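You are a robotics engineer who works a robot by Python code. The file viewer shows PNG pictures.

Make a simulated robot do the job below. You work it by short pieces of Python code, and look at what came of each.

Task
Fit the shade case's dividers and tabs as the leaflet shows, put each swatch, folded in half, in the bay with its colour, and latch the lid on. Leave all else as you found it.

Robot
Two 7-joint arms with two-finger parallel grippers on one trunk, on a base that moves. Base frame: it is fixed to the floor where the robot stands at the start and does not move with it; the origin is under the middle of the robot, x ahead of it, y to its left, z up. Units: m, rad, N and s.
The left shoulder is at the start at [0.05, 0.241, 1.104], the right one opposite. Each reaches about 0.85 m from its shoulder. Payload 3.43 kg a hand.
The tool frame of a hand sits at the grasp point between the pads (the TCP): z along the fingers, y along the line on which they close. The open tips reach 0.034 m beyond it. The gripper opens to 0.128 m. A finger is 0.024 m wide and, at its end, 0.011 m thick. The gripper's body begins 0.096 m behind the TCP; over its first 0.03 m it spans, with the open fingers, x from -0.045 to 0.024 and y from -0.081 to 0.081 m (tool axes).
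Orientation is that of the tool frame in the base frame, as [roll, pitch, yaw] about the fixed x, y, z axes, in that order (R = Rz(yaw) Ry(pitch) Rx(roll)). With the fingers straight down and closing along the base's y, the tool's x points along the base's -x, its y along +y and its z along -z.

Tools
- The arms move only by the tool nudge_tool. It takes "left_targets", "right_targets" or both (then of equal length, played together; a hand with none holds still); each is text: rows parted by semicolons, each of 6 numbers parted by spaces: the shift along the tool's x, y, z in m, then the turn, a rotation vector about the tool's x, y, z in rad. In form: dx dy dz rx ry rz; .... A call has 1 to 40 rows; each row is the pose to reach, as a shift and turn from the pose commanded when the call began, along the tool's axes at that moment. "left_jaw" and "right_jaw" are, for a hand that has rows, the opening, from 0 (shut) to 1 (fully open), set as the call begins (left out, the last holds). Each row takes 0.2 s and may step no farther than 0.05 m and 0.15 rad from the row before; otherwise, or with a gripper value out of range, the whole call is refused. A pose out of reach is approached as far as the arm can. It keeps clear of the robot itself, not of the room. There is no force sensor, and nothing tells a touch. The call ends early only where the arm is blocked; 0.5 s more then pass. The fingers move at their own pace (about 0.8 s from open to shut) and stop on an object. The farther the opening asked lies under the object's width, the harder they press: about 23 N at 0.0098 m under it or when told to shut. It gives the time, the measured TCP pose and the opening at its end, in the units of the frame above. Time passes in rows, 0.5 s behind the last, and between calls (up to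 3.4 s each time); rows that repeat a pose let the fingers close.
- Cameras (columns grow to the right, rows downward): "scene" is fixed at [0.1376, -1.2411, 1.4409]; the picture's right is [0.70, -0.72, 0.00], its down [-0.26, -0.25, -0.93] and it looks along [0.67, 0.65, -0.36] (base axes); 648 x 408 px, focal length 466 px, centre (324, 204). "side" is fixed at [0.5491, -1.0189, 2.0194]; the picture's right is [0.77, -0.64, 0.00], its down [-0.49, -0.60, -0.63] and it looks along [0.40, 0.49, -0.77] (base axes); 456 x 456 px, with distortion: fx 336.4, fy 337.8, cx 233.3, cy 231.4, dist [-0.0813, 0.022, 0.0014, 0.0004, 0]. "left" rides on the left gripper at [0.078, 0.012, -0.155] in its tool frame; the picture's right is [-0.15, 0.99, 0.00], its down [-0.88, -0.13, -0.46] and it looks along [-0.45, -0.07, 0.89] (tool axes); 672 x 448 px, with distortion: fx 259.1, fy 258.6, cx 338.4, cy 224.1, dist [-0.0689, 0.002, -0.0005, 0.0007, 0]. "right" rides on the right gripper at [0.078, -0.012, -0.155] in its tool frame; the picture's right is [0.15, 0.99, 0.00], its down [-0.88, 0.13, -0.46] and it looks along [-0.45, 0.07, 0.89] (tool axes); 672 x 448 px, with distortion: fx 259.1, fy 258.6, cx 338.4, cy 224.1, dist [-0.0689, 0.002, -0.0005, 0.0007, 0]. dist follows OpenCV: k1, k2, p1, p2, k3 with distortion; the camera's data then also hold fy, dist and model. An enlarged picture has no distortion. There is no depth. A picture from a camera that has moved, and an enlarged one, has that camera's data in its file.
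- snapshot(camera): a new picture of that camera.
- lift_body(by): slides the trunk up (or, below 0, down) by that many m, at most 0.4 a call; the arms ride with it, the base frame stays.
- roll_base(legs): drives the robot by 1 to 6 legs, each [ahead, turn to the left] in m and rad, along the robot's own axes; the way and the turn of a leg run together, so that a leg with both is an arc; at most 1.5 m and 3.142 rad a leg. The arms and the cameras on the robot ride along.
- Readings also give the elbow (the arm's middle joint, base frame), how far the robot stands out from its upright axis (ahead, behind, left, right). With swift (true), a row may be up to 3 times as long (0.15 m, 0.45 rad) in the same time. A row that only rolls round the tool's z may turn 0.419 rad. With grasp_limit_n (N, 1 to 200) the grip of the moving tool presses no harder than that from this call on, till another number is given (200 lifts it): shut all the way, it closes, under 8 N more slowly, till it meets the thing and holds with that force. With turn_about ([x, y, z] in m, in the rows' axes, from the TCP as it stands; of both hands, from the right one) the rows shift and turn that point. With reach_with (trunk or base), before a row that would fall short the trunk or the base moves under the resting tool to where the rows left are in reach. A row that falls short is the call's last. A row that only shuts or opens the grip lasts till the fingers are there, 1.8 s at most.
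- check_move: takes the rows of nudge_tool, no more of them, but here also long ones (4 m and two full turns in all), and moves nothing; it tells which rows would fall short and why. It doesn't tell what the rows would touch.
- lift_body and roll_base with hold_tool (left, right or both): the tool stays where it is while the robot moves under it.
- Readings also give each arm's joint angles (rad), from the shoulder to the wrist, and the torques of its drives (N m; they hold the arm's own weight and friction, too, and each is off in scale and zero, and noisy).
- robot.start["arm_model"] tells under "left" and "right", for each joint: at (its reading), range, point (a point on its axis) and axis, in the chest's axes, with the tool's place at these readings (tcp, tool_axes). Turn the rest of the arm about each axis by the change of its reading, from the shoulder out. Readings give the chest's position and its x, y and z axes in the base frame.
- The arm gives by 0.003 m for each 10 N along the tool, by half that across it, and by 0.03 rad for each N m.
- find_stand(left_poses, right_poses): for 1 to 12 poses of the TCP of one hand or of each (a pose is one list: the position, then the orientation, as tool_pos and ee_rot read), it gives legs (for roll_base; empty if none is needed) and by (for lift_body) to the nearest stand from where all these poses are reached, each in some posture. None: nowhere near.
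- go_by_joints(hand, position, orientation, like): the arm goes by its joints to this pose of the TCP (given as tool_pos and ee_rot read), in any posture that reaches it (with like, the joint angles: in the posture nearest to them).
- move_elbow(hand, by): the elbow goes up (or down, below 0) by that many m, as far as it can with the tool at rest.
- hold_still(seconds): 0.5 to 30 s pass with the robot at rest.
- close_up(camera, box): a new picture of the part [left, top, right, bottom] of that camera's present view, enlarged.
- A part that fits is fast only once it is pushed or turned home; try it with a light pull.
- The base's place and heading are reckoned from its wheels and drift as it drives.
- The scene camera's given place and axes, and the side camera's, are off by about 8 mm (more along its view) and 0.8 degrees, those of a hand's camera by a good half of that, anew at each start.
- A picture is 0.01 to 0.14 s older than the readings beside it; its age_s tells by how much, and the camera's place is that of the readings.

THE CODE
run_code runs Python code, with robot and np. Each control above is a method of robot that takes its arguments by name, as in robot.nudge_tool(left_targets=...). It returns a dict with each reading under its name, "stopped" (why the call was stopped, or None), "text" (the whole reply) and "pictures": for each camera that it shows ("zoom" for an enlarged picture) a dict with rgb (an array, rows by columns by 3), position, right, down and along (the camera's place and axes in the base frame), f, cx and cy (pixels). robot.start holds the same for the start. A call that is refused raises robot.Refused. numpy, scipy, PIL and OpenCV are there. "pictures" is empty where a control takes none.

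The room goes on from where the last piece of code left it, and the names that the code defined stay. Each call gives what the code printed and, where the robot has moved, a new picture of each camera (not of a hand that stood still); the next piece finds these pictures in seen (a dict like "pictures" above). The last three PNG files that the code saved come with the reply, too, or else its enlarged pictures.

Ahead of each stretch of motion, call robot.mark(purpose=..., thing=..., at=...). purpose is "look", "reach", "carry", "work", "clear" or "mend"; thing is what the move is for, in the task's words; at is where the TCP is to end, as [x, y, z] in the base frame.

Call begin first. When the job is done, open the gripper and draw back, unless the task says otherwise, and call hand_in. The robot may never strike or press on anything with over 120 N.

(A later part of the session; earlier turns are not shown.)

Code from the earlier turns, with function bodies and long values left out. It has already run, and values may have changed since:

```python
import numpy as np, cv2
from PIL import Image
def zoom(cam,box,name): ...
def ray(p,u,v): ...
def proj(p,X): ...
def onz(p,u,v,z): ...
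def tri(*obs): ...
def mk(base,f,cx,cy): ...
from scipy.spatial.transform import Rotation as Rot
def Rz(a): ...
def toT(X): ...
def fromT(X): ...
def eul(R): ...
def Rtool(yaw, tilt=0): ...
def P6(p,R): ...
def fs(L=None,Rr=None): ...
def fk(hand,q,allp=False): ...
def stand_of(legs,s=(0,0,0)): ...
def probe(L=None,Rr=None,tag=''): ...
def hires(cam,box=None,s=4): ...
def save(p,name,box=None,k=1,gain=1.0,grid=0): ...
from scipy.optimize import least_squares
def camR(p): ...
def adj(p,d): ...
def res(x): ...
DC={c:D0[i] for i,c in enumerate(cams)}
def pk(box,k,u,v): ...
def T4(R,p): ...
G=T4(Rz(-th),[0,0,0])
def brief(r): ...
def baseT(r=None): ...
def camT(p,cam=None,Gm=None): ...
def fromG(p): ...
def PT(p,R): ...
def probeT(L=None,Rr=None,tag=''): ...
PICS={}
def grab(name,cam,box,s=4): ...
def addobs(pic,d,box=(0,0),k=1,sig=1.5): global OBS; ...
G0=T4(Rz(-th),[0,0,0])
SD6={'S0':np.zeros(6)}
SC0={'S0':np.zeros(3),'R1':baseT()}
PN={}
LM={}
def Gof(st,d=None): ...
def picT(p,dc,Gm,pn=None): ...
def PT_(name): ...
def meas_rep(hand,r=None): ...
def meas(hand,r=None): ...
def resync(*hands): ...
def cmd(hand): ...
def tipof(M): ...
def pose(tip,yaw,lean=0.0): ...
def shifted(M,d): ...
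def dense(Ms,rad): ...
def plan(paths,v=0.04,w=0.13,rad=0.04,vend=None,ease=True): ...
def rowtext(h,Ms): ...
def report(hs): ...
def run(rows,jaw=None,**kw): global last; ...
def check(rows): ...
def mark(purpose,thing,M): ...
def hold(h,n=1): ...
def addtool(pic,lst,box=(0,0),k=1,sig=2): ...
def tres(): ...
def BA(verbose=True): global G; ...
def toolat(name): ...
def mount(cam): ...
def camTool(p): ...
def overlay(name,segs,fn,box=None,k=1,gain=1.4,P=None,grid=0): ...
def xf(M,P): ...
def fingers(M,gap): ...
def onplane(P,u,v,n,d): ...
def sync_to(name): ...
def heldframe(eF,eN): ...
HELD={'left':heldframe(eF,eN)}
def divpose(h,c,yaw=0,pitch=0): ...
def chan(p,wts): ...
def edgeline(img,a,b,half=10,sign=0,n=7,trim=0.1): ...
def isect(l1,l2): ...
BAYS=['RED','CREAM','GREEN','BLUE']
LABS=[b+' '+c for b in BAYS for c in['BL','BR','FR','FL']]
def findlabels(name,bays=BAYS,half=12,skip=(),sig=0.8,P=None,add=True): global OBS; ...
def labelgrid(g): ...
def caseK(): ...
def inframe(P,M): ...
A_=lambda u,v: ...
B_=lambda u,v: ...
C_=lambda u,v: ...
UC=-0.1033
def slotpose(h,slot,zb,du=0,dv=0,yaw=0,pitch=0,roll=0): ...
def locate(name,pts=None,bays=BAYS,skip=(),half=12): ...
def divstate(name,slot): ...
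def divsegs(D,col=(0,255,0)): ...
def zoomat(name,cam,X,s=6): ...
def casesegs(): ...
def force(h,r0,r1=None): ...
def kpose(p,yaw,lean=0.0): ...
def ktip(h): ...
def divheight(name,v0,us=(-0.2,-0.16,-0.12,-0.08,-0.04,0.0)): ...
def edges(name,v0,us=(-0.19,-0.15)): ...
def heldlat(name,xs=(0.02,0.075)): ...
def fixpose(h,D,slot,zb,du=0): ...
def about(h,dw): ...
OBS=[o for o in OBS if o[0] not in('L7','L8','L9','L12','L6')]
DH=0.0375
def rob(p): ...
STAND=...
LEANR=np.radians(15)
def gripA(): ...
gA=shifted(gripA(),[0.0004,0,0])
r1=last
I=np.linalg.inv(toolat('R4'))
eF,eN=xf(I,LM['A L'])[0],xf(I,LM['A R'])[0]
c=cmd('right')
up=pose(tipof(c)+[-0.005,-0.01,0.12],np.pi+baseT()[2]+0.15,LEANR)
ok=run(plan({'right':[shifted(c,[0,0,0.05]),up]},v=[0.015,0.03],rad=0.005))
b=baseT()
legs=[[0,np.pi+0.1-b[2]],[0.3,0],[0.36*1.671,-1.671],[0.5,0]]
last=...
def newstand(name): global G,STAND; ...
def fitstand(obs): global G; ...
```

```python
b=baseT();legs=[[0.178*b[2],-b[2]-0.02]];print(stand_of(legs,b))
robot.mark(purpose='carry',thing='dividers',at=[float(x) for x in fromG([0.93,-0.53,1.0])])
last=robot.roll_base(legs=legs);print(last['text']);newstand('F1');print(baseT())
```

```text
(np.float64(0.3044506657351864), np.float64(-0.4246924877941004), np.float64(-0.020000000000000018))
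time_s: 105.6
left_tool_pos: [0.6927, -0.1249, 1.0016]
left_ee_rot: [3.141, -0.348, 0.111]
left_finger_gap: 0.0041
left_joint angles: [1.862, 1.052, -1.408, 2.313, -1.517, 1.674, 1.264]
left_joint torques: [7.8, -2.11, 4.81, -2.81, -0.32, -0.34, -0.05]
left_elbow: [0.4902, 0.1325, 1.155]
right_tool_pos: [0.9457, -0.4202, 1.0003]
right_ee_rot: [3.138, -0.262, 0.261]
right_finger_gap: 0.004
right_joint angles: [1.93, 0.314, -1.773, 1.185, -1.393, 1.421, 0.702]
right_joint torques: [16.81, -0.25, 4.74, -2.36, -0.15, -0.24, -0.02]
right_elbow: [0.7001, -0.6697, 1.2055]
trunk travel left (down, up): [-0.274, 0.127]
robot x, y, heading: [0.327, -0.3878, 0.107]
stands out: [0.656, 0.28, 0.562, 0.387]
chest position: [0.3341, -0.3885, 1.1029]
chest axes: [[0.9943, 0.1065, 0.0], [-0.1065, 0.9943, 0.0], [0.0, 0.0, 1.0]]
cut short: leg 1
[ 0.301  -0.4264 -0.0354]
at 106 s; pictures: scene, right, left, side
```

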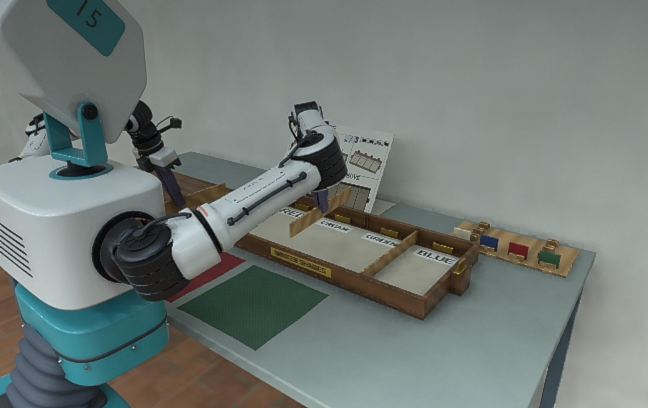

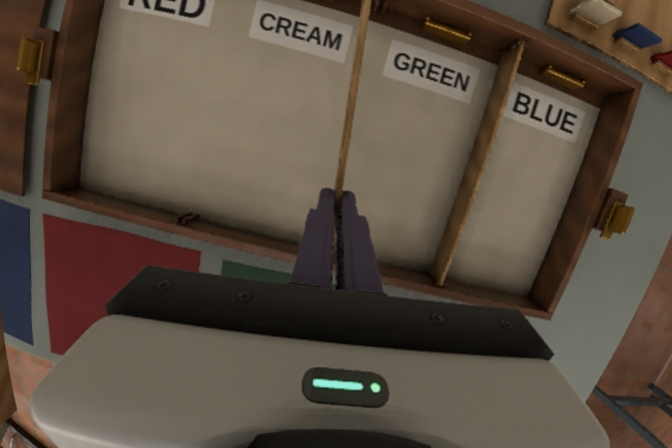

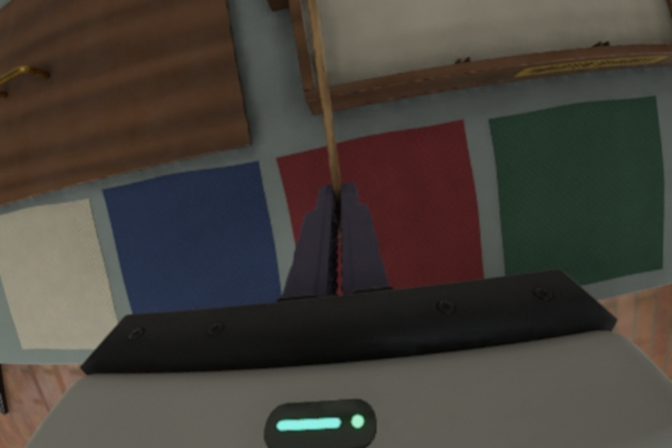

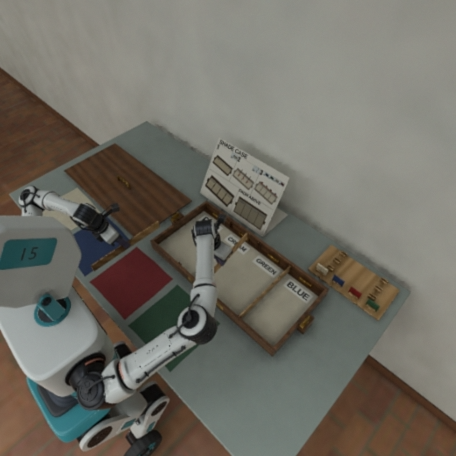

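```python
fitstand([(seen['right'],'right',{'GREEN FL':(384,75),'GREEN FR':(469,104),'CREAM FL':(249,36),'CREAM FR':(345,63),'BLUE FR':(576,141),'kFR':(551,318)}),(seen['left'],'left',{'rBL':(277,158),'rBR':(464,121),'gBL':(490,119),'bBR':(259,161)})])
p=grab('R5','right',[0,0,672,330],4);findlabels('R5',skip=('RED BL','RED BR','BLUE BL','BLUE FL'),half=14)
p=grab('L16','left',[0,30,672,360],2)
overlay('R5',[([LM[n]],(255,0,0)) for n in LM],'a.png',k=0.5,gain=1.5);overlay('L16',[([LM[n]],(255,0,0)) for n in LM],'b.png',k=0.9,gain=1.5)
for h,s_ in(('right',2),('left',1)): check({h:[slotpose(h,s_,0.07),slotpose(h,s_,0.04),slotpose(h,s_,-0.008)]})
```

```text
stand [ 0.0135 -0.005  -0.0273] res px [-1.8 -0.5  1.  -0.5 -1.5 -0.  -1.6 -0.4 -0.3  1.8  1.5  2.1  0.2 -0.2  0.7 -1.8  0.5 -0.4  1.2 -0.3] base [ 0.2937 -0.4273 -0.0358]
R5 (1827, 3713, 3)
R5 {'RED FR': [5.8, 5.1], 'RED FL': [8.6, 6.1], 'CREAM BL': [4.5, 6.0], 'CREAM BR': [2.4, 5.2], 'CREAM FR': [2.4, 4.0], 'CREAM FL': [4.6, 4.9], 'GREEN BL': [1.3, 5.0], 'GREEN BR': [-1.1, 4.3], 'GREEN FR': [-0.8, 3.1], 'GREEN FL': [1.3, 3.9], 'BLUE BR': [-3.6, 3.2], 'BLUE FR': [-3.4, 2.4]}
L16 (861, 1752, 3)
3 rows: every row is in reach
3 rows: every row is in reach
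at 106 s; pictures: scene, side, a.png, b.png
```

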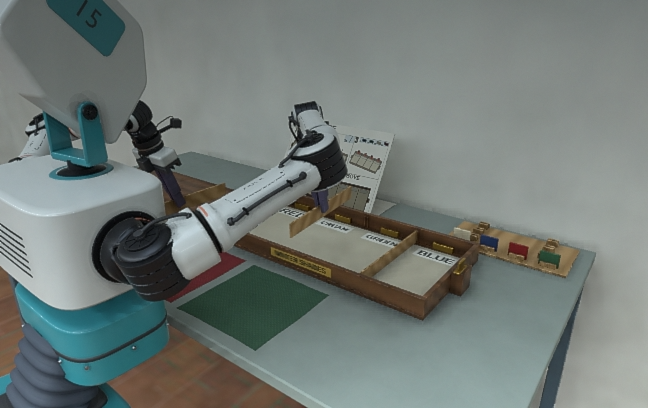

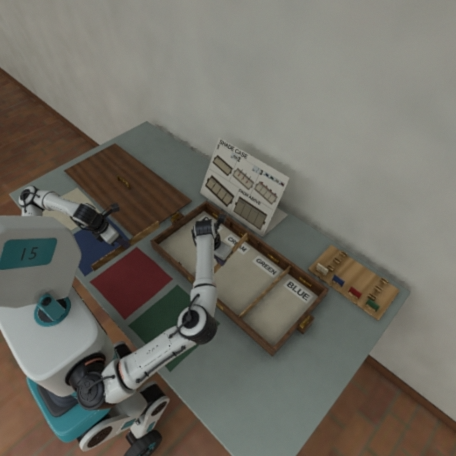

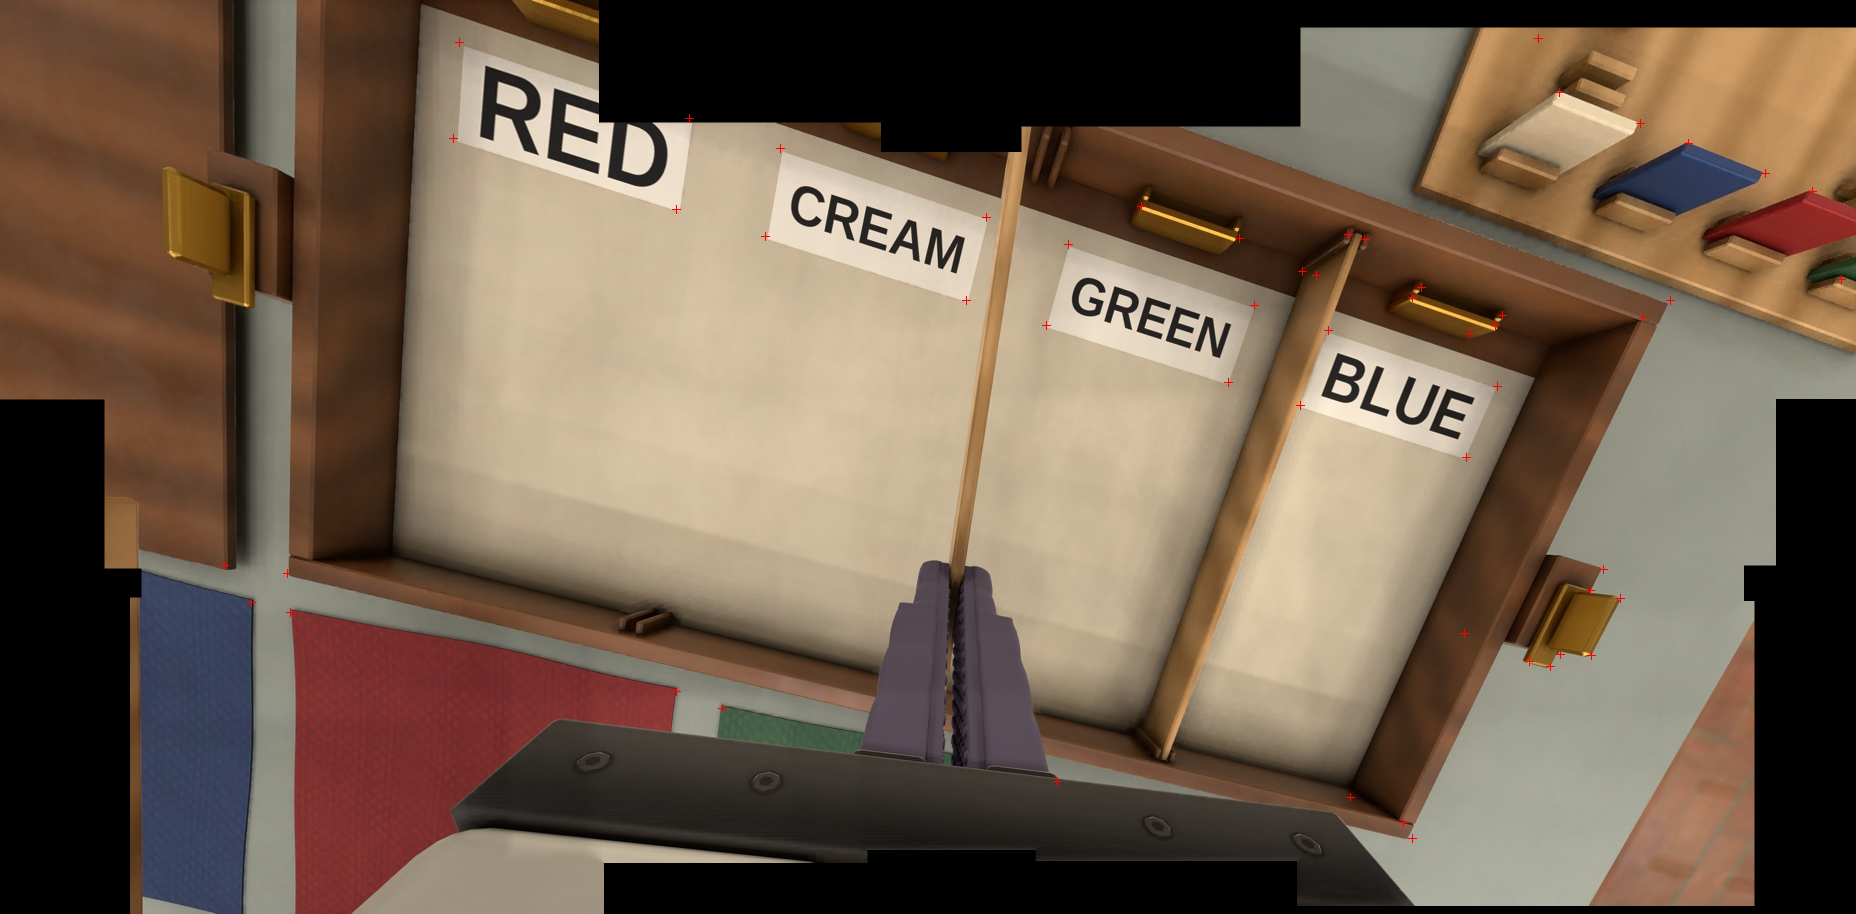

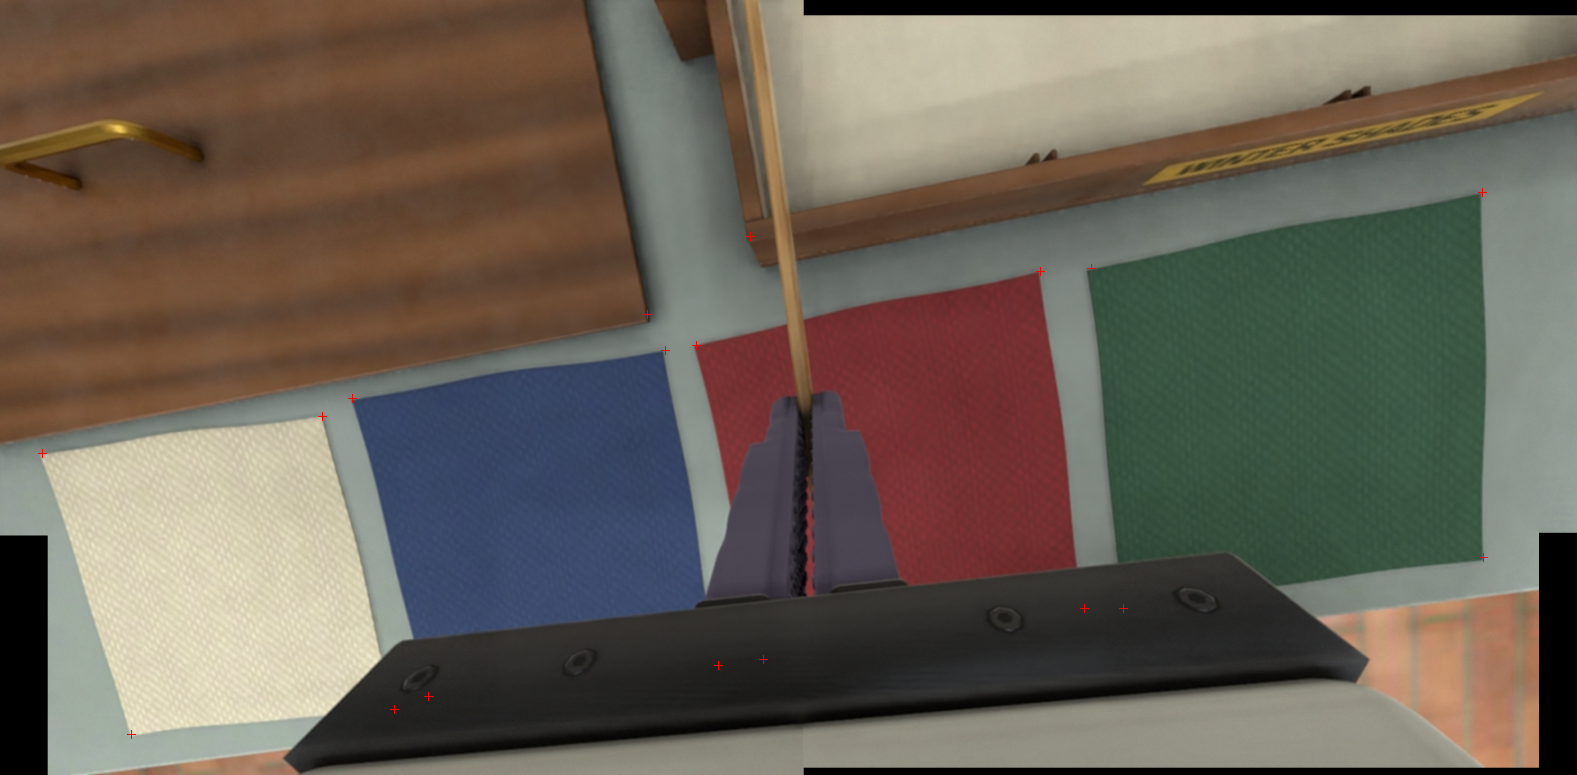

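```python
addobs('R5',{'rBL':(291,609),'rBR':(677,689),'gBL':(723,705),'bBR':(254,601),'kFL':(289,573),'kFR':(1412,839),'outer BR':(1668,303),'cream L':(1560,95),'cream R':(1638,125),'blue L':(1687,145),'blue R':(1762,175),'red L':(1809,193)},k=0.5,sig=2)
addobs('L16',{'rBL':(695,345),'rBR':(1040,272),'gBL':(1088,269),'gBR':(1481,194),'gFR':(1484,558),'bBR':(664,351),'bBL':(352,400),'cBR':(322,416),'cBL':(42,453),'cFL':(131,735),'kFL':(750,237)},k=0.9,sig=2)
BA();K,PITCH=caseK();sync_to('R5');print(heldlat('R5',(0.03,0.085)))
def divcheck(D,slot):
    zoomat('z1','scene',xf(K@D,[-0.12,0,-0.02])[0]);zoomat('z2','side',xf(K@D,[0,0,-0.02])[0],5)
    zoomat('z3','scene',xf(K@D,[0.12,0,-0.02])[0])
    a_=overlay('z1',divsegs(D),None,k=1.3,gain=1.6);b_=overlay('z3',divsegs(D),None,k=1.3,gain=1.6)
    Image.fromarray(np.vstack([a_,b_])).save('a.png');overlay('z2',divsegs(D),'b.png',k=2.2,gain=1.7)
mark('carry','divider',slotpose('right',2,0))
run(plan({'right':[slotpose('right',2,0.070),slotpose('right',2,0.047)]},v=[0.025,0.01],w=0.06,rad=0.012))
p=grab('R6','right',[0,0,672,170],5);locate('R6',skip=('BLUE BL','BLUE FL'));D=divstate('R6',2);heldlat('R6',(0.03,0.085));divcheck(D,2)
save(p,'c.png',k=0.4,gain=1.5)
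```

```text
rms 0.3765078120700877 bad []
scene [ 0.     -0.0046  0.0156 -0.0139  0.0077  0.0024]
side [ 0.0019 -0.003  -0.0128 -0.0001 -0.0037 -0.0034]
right [ 0.0017  0.0016 -0.0071  0.0054 -0.0003 -0.0063]
left [-0.0009  0.0029  0.0059  0.     -0.0013 -0.005 ]
F1 [ 0.0138 -0.0051  0.0003 -0.0001 -0.0002 -0.0272]
R1 [-0.0128  0.0006 -0.0002 -0.0001  0.0001 -0.0145]
R2 [-0.0122 -0.0009  0.0001  0.     -0.0001 -0.0092]
pn R2 [ 0.3938 -0.2316  0.0063 -0.3559 -0.7333 -0.9253]
pn L15 [0.0211 0.257  0.029  0.3575 0.1516 1.2015]
pn R3 [-0.6995 -0.2605  0.235  -0.033   0.7362  0.5295]
pn R4 [ 0.1877  0.235  -0.1554 -0.1603 -0.5503 -0.6276]
pn R5 [-0.1888  0.0946  0.3693  0.0107 -0.0683  0.3563]
pn L16 [ 0.1903 -0.0951 -0.0864 -0.4027 -0.4502 -0.0008]
R5 y0 mm [-2.075  1.522] slope mrad [0.2069 0.9396] fit [0.1411 0.0574]
[[-0.0021  0.0002  0.1411]
 [ 0.0015  0.0009  0.0574]]
rows 8 t 107.6 stopped None ["right joints allow a turn about the tool's z of: [2.443, -3.491]"]
right tip [ 0.98   -0.5439  0.9004] err [-1.4986  0.5914  1.9711] rot [-0.6581 -3.1528  4.2778] gap 0.004 
   q [1.756, 0.094, -1.808, 0.733, -1.435, 1.34, 0.588] elbow [ 0.6464 -0.6942  1.1571] 
   tq [17.61, 0.8, 3.77, -2.31, -0.05, -0.24, -0.02]
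R6 (1337, 4641, 3)
R6 {'RED BL': [10.8, -0.4], 'RED BR': [-10.0, -2.7], 'RED FR': [-9.7, -1.5], 'RED FL': [-19.4, -4.4], 'CREAM BL': [-8.2, -1.7], 'CREAM BR': [-5.2, 0.1], 'CREAM FR': [-5.5, 0.2], 'CREAM FL': [-8.1, -0.9], 'GREEN BL': [-4.6, 0.4], 'GREEN BR': [-5.3, 2.0], 'GREEN FR': [-5.3, 1.7], 'GREEN FL': [-4.9, 0.7], 'BLUE BR': [-8.3, 3.1], 'BLUE FR': [-8.3, 2.8]}
pn [ 0.262  -0.8077 -0.6457 -2.9235 -1.4467  0.8265] rms 6.392725123336735 14
far bottom: du -0.3 dv 1.0 z 47.9 mm
near bottom: du -0.3 dv -0.6 z 46.9 mm
rpy mrad [-3.7569 -3.4084  5.2977]
R6 y0 mm [-2.1055  1.5581] slope mrad [0.2136 0.0892] fit [0.0472 0.032 ]
at 108 s; pictures: scene, right, side, a.png, b.png, c.png
```

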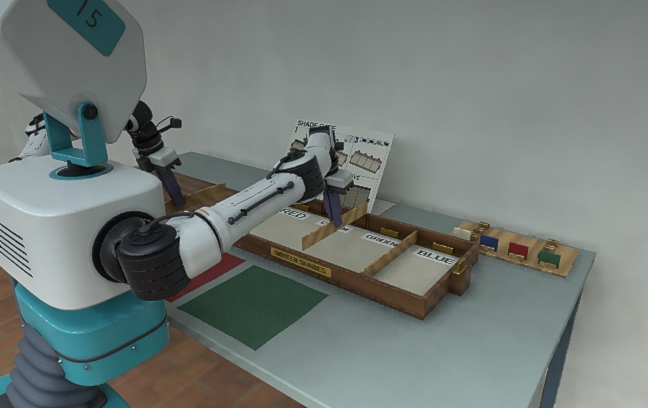

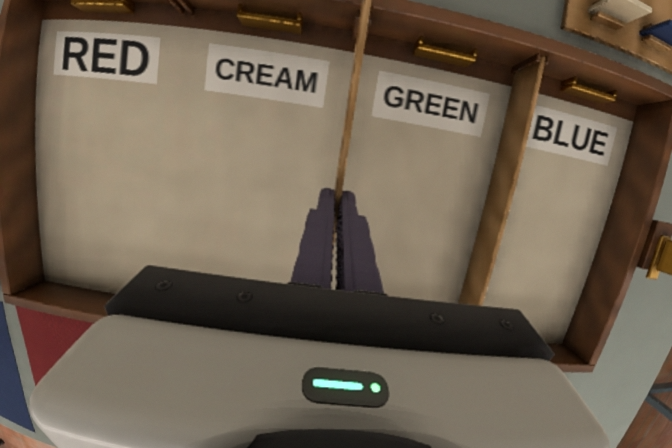

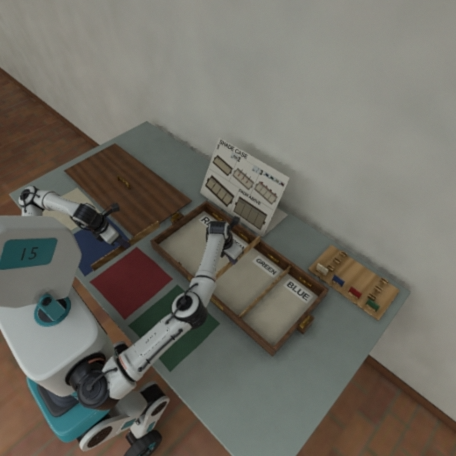

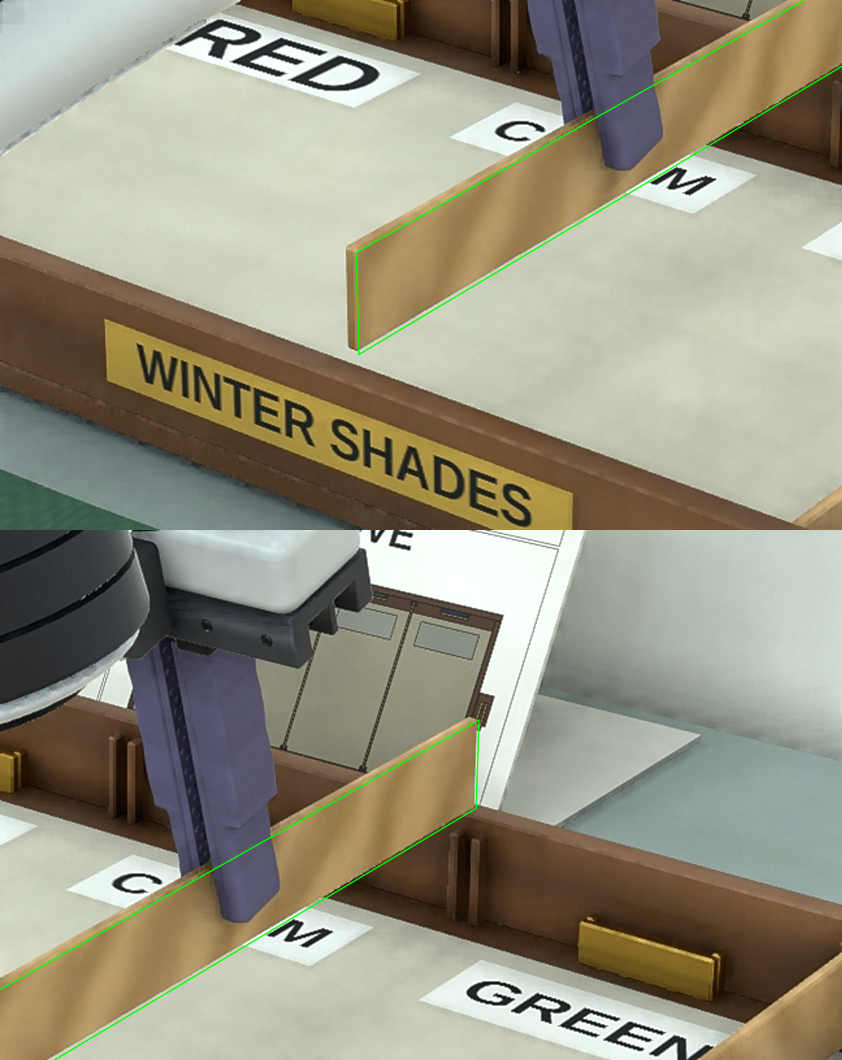

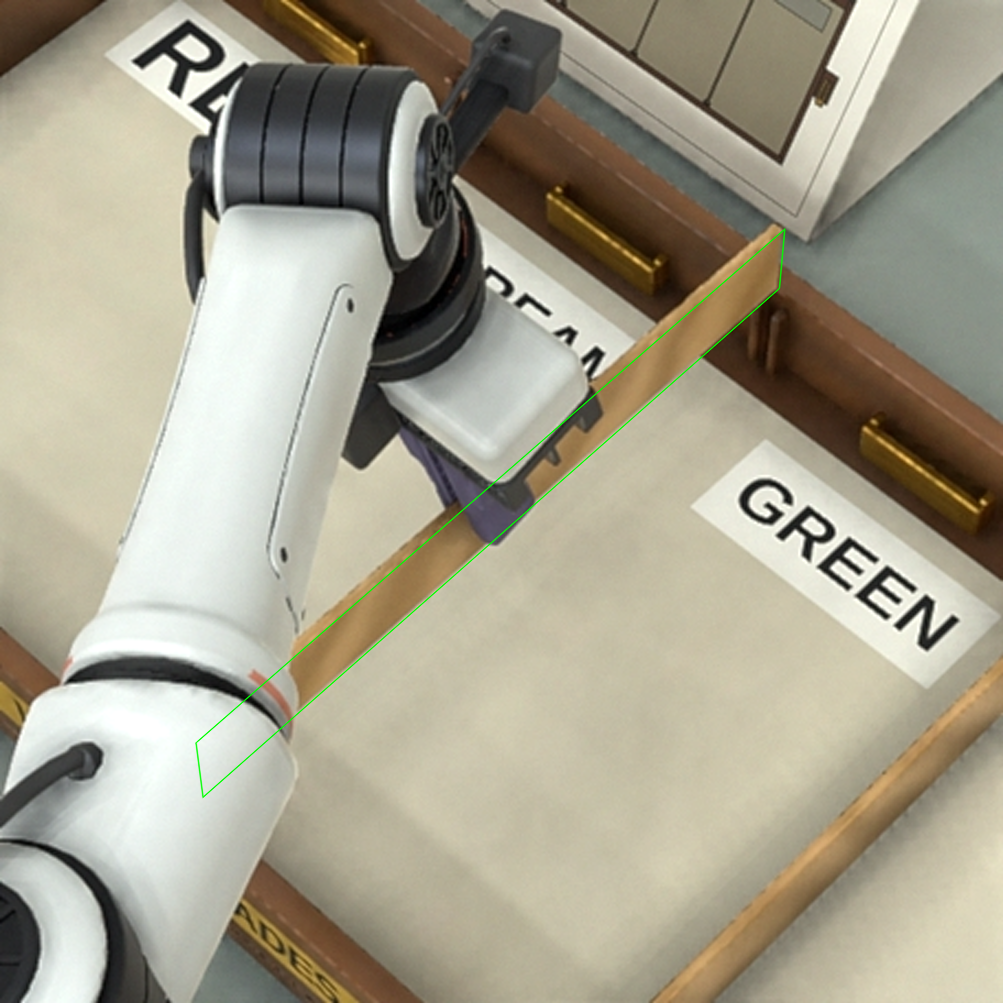

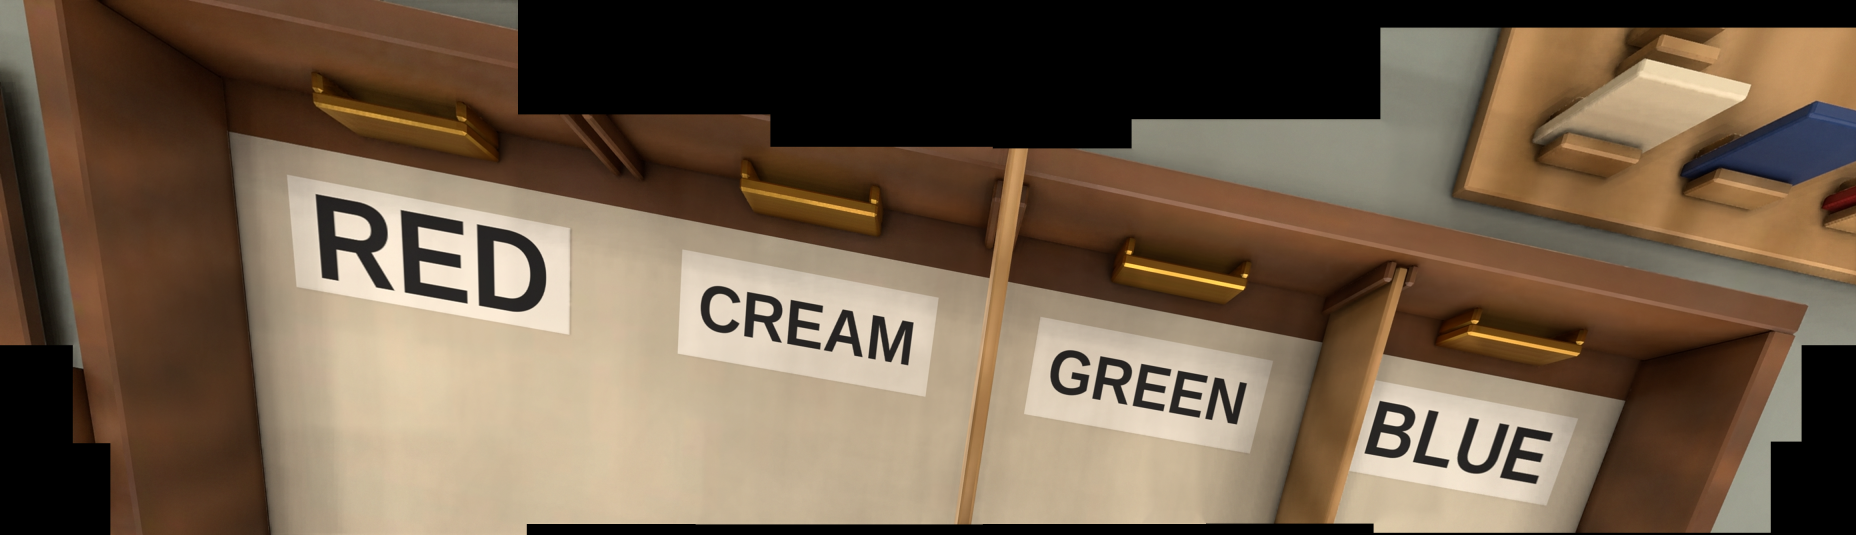

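```python
def locate(name,pts=None,bays=BAYS,skip=(),half=14):
    global OBS
    p=PICS[name];PN.pop(name,None);lite={k:v for k,v in p.items() if k not in('rgb','state')};x=np.zeros(6)
    import io,contextlib
    for it in range(2):
        with contextlib.redirect_stdout(io.StringIO()): f=findlabels(name,bays,half=half if it==0 else 6,skip=skip,add=False)
        for rej in range(6):
            X=[LM[n] for n in f];uv=[f[n] for n in f];sg=[0.8]*len(f)
            for Xk,q_,s_ in (pts or []): X.append(Xk);uv.append(q_);sg.append(s_)
            X=np.array(X);uv=np.array(uv);sg=np.array(sg)
            fn=lambda x:np.r_[((proj(picT(lite,DC[p['cam']],Gof(p['stand']),x),X)-uv)/sg[:,None]).ravel(),x/[.001,.001,.001,.002,.002,.003]]
            s=least_squares(fn,x,loss='soft_l1',x_scale=0.001);x=s.x
            e=np.linalg.norm(s.fun[:2*len(f)].reshape(-1,2),axis=1)
            if len(f)==0 or e.max()<2.5: break
            f.pop(list(f)[int(np.argmax(e))])
        PN[name]=x
    print(name,'pn',np.round(1000*x,1),'rms %.2f'%np.sqrt(np.mean(s.fun[:-6]**2)),len(f),'corners')
    OBS=[o for o in OBS if not(o[0]==name and o[1] in LABS)];addobs(name,f,sig=0.8)
locate('R6',skip=('BLUE BL','BLUE FL'));D=divstate('R6',2)
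Dw=K@D
segs=[(xf(Dw,[[0.03,y,z],[0.12,y,z]]),(0,255,0)) for y,z in((-0.0025,-0.0008),(0.0025,-DH+0.0008))]
segs+=[(xf(K,[[0.0554,y,0.0357],[0.0475,y,0.0357],[0.0475,y,0]]),(255,255,0)) for y in(-0.007,-0.0032,0.0032,0.007)]
overlay('R6',segs,'a.png',box=[2350,350,2700,800],k=2.5,gain=1.7);save(PICS['R6'],'b.png',box=[2350,350,2700,800],k=2.5,gain=1.7)
```

```text
R6 pn [ 0.4 -0.8 -0.5 -3.   0.2  0.8] rms 0.24 14 corners
far bottom: du -0.3 dv 1.0 z 47.9 mm
near bottom: du -0.3 dv -0.6 z 47.3 mm
rpy mrad [-3.8167 -1.7681  5.2977]
at 108 s; pictures: a.png, b.png
```

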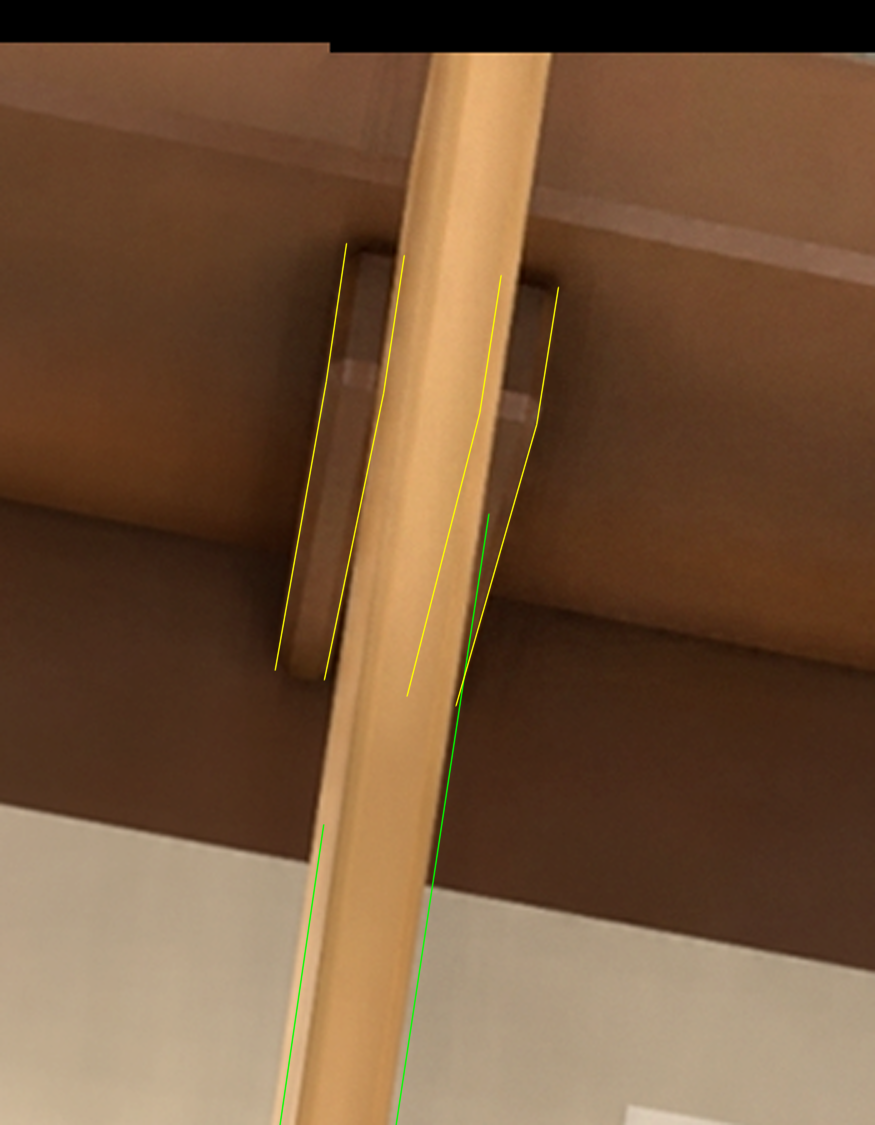

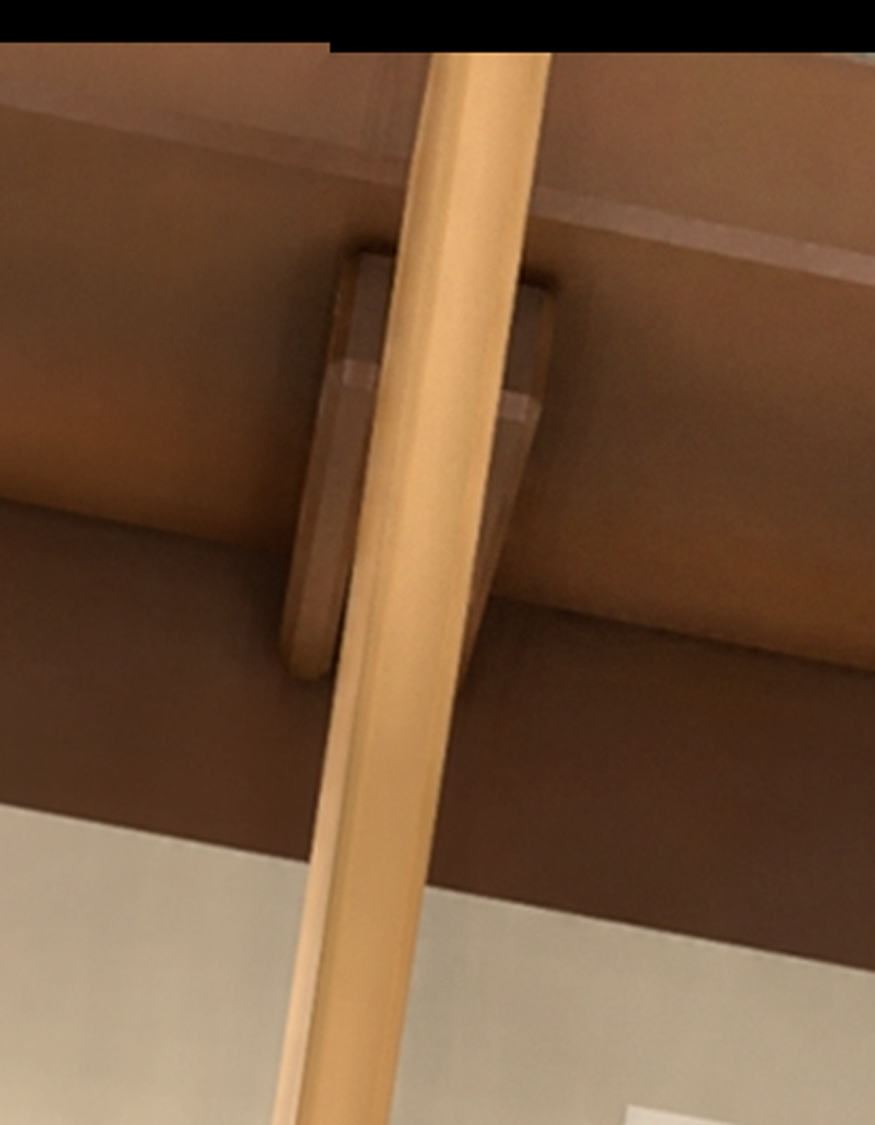

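```python
HELD['right']=HELD['right']@T4(np.eye(3),[0,0.0004,0]);D=divstate('R6',2)
run(plan({'right':[about('right',fixpose('right',D,2,0.0385))]},v=0.003))
p=grab('R7','right',[0,0,640,150],5);locate('R7',skip=('BLUE BL','BLUE FL'));D=divstate('R7',2)
Image.fromarray(np.zeros((8,8,3),np.uint8)).save('a.png')
```

```text
far bottom: du -0.3 dv 1.4 z 47.9 mm
near bottom: du -0.3 dv -0.2 z 47.3 mm
rpy mrad [-3.8167 -1.7681  5.2977]
rows 6 t 109.0 stopped None ["right joints allow a turn about the tool's z of: [2.443, -3.491]"]
right tip [ 0.9811 -0.5455  0.8898] err [-0.5716 -0.3855  0.5232] rot [-1.4085  0.0617  2.4094] gap 0.004 
   q [1.738, 0.089, -1.81, 0.719, -1.436, 1.328, 0.588] elbow [ 0.6488 -0.6926  1.1499] 
   tq [17.54, 0.47, 3.32, -1.69, -0.24, -0.4, 0.08]
R7 (1224, 4296, 3)
R7 pn [ 1.7 -0.9  0.3 -1.1 -0.1  0.4] rms 0.27 14 corners
far bottom: du 1.1 dv -0.1 z 37.6 mm
near bottom: du 1.1 dv 0.4 z 38.3 mm
rpy mrad [ 0.6124  2.2102 -1.6176]
at 109 s; pictures: scene, right, side, a.png
```

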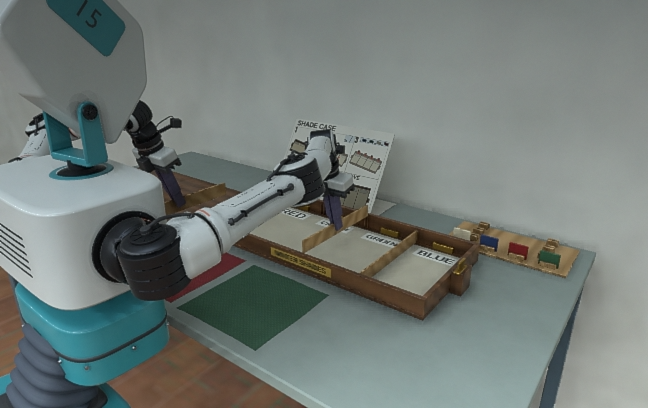

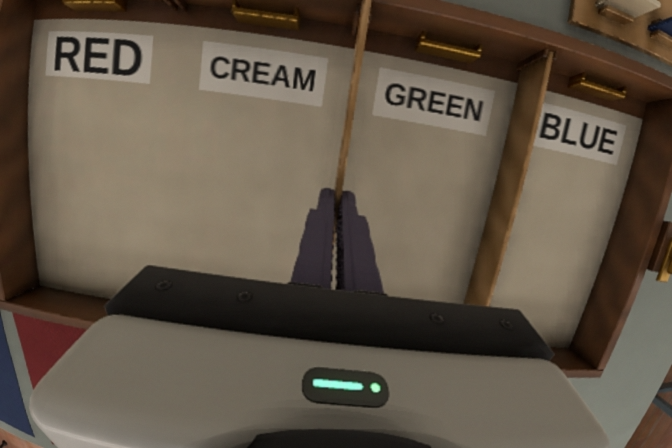

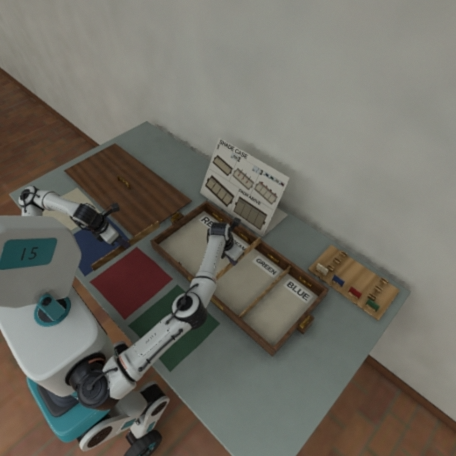

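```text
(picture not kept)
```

```python
r1=last
c=shifted(cmd('right'),[-0.0007,-0.0001,0]);Cg=shifted(c,[0,0,-0.0382])
mark('work','divider',Cg)
run({'right':[shifted(c,[0,0,-z]) for z in(0.001,0.003,0.006,0.010,0.014)]});print('F',force('right',r1))
p=grab('R8','right',[0,0,640,150],5);locate('R8',skip=('BLUE BL','BLUE FL'));D=divstate('R8',2);divcheck(D,2)
```

```text
rows 5 t 110.3 stopped None ["right joints allow a turn about the tool's z of: [2.443, -3.491]"]
right tip [ 0.9803 -0.5462  0.8737] err [-0.6744 -0.9795 -1.5769] rot [-1.4085  0.0617  2.4094] gap 0.004 
   q [1.717, 0.101, -1.819, 0.744, -1.447, 1.304, 0.604] elbow [ 0.6465 -0.6945  1.1435] 
   tq [17.66, 0.49, 2.77, -2.75, -0.21, -0.2, 0.0]
F [-0.5 -0.7  0.3]
R8 (1224, 4296, 3)
R8 pn [ 0.5 -0.3 -0.1 -1.6  0.5  1.2] rms 0.24 14 corners
far bottom: du -0.3 dv -0.6 z 23.0 mm
near bottom: du -0.3 dv -0.1 z 23.9 mm
rpy mrad [ 0.6972  2.8472 -1.4641]
at 110 s; pictures: scene, right, side, a.png, b.png
```

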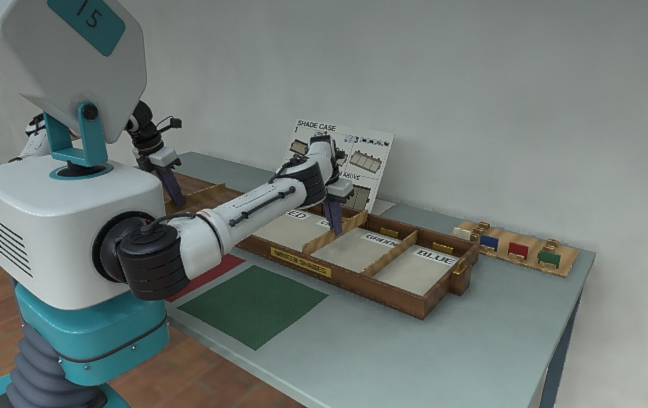

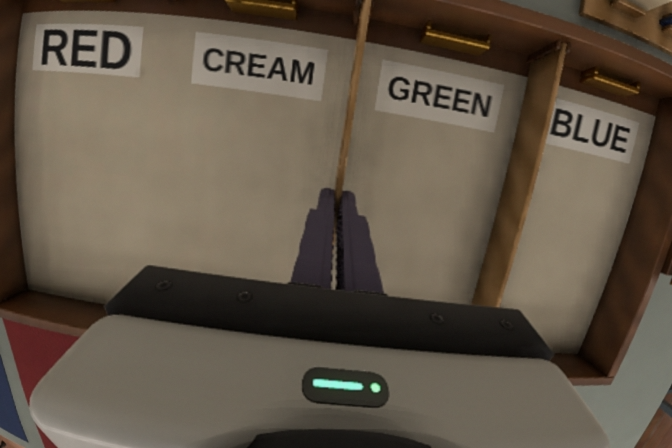

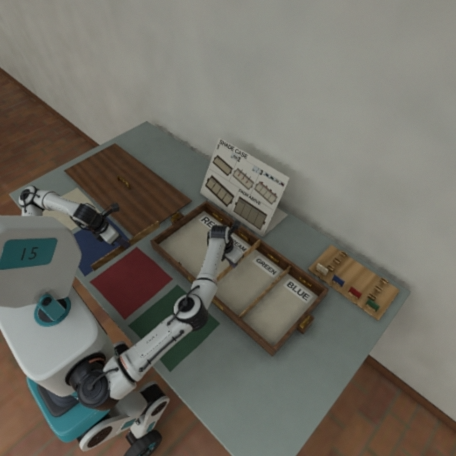

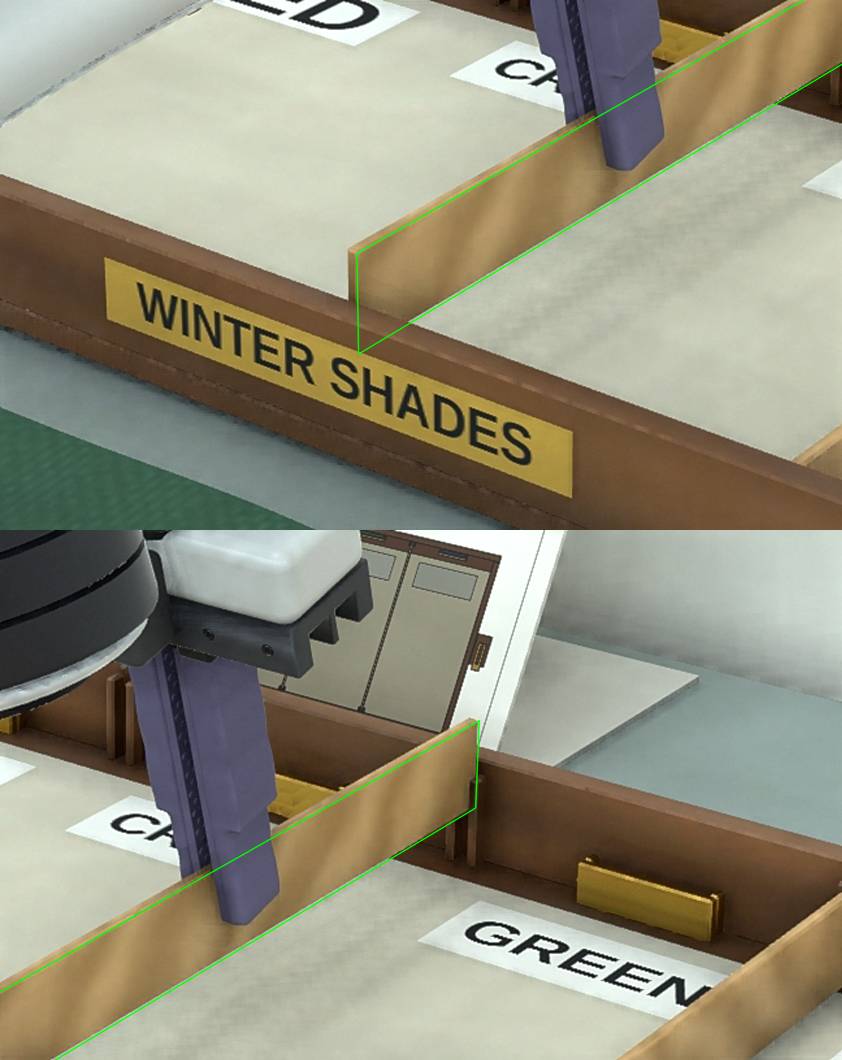

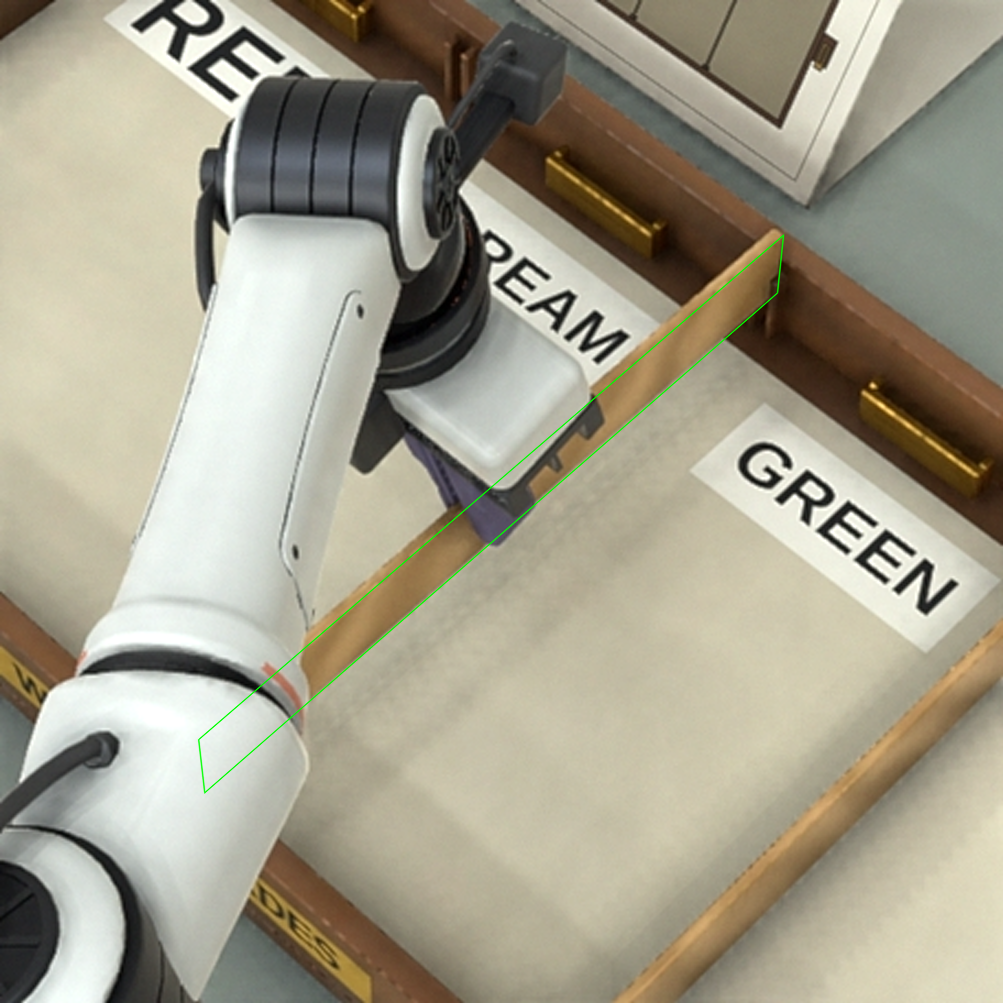

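```python
Cg=shifted(Cg,[0,0.0003,0.0005])
run({'right':[shifted(Cg,[0,0,z]) for z in(0.018,0.009,0.002,-0.004,-0.009,-0.013)]});print('F',force('right',r1),ktip('right'))
over=tipof(meas('right'))[2]-tipof(cmd('right'))[2];cN=shifted(cmd('right'),[0,0,over])
run({'right':[shifted(cN,[0,0,-0.005]),shifted(cN,[0,0,-0.002]),cN]},jaw=0.0,grasp_limit_n=2)
zoomat('z1','scene',xf(K,[-0.17,0,0.02])[0]);print(edges('z1',0,(-0.17,-0.14)));z0=ktip('right')[2]
run({'right':[shifted(cN,[0,0,z]) for z in(0.0015,0.003)]})
print('F',force('right',r1),'rose',ktip('right')[2]-z0)
zoomat('z1','scene',xf(K,[-0.17,0,0.02])[0]);print(edges('z1',0,(-0.17,-0.14)));overlay('z1',divsegs(T4(np.eye(3),[UC,0,0.037])),'a.png',k=1.5,gain=1.6);
```

```text
rows 6 t 111.9 stopped None ["right joints allow a turn about the tool's z of: [2.269, -3.491]"]
right tip [ 0.9806 -0.5454  0.8504] err [-0.9653 -0.5322 11.6229] rot [ -0.4591 -15.9393   2.6687] gap 0.004 
   q [1.679, 0.108, -1.833, 0.766, -1.477, 1.248, 0.628] elbow [ 0.6489 -0.696   1.133 ] 
   tq [7.41, 0.04, -0.35, -0.34, 0.75, 0.28, 0.17]
F [  0.5   0.9 -16.3] [-0.1093 -0.001   0.0177]
rows 3 t 113.0 stopped None ["right joints allow a turn about the tool's z of: [2.443, -3.491]"]
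right tip [ 0.9797 -0.5451  0.8497] err [-1.2337 -0.2916 -0.6458] rot [3.4222 2.0549 2.7118] gap 0.0052 
   q [1.679, 0.106, -1.826, 0.756, -1.464, 1.265, 0.614] elbow [ 0.6489 -0.696   1.133 ] 
   tq [18.68, -0.17, 3.65, -2.01, 0.06, 0.09, 0.03]
[(np.float64(0.5), np.float64(40.75)), (np.float64(-2.5), np.float64(37.0))]
rows 2 t 113.6 stopped None ["right joints allow a turn about the tool's z of: [2.443, -3.491]"]
right tip [ 0.9795 -0.545   0.854 ] err [-1.4184 -0.1637  0.6542] rot [3.4262 4.0549 2.7082] gap 0.0046 
   q [1.682, 0.103, -1.824, 0.747, -1.461, 1.271, 0.611] elbow [ 0.6498 -0.6957  1.1336] 
   tq [18.17, 0.57, 3.81, -1.18, -0.09, -0.14, -0.12]
F [-1.7 -0.1  1.7] rose 0.00428238075562426
[(np.float64(3.5), np.float64(44.0)), (np.float64(-3.25), np.float64(40.5))]
at 114 s; pictures: scene, right, side, a.png
```

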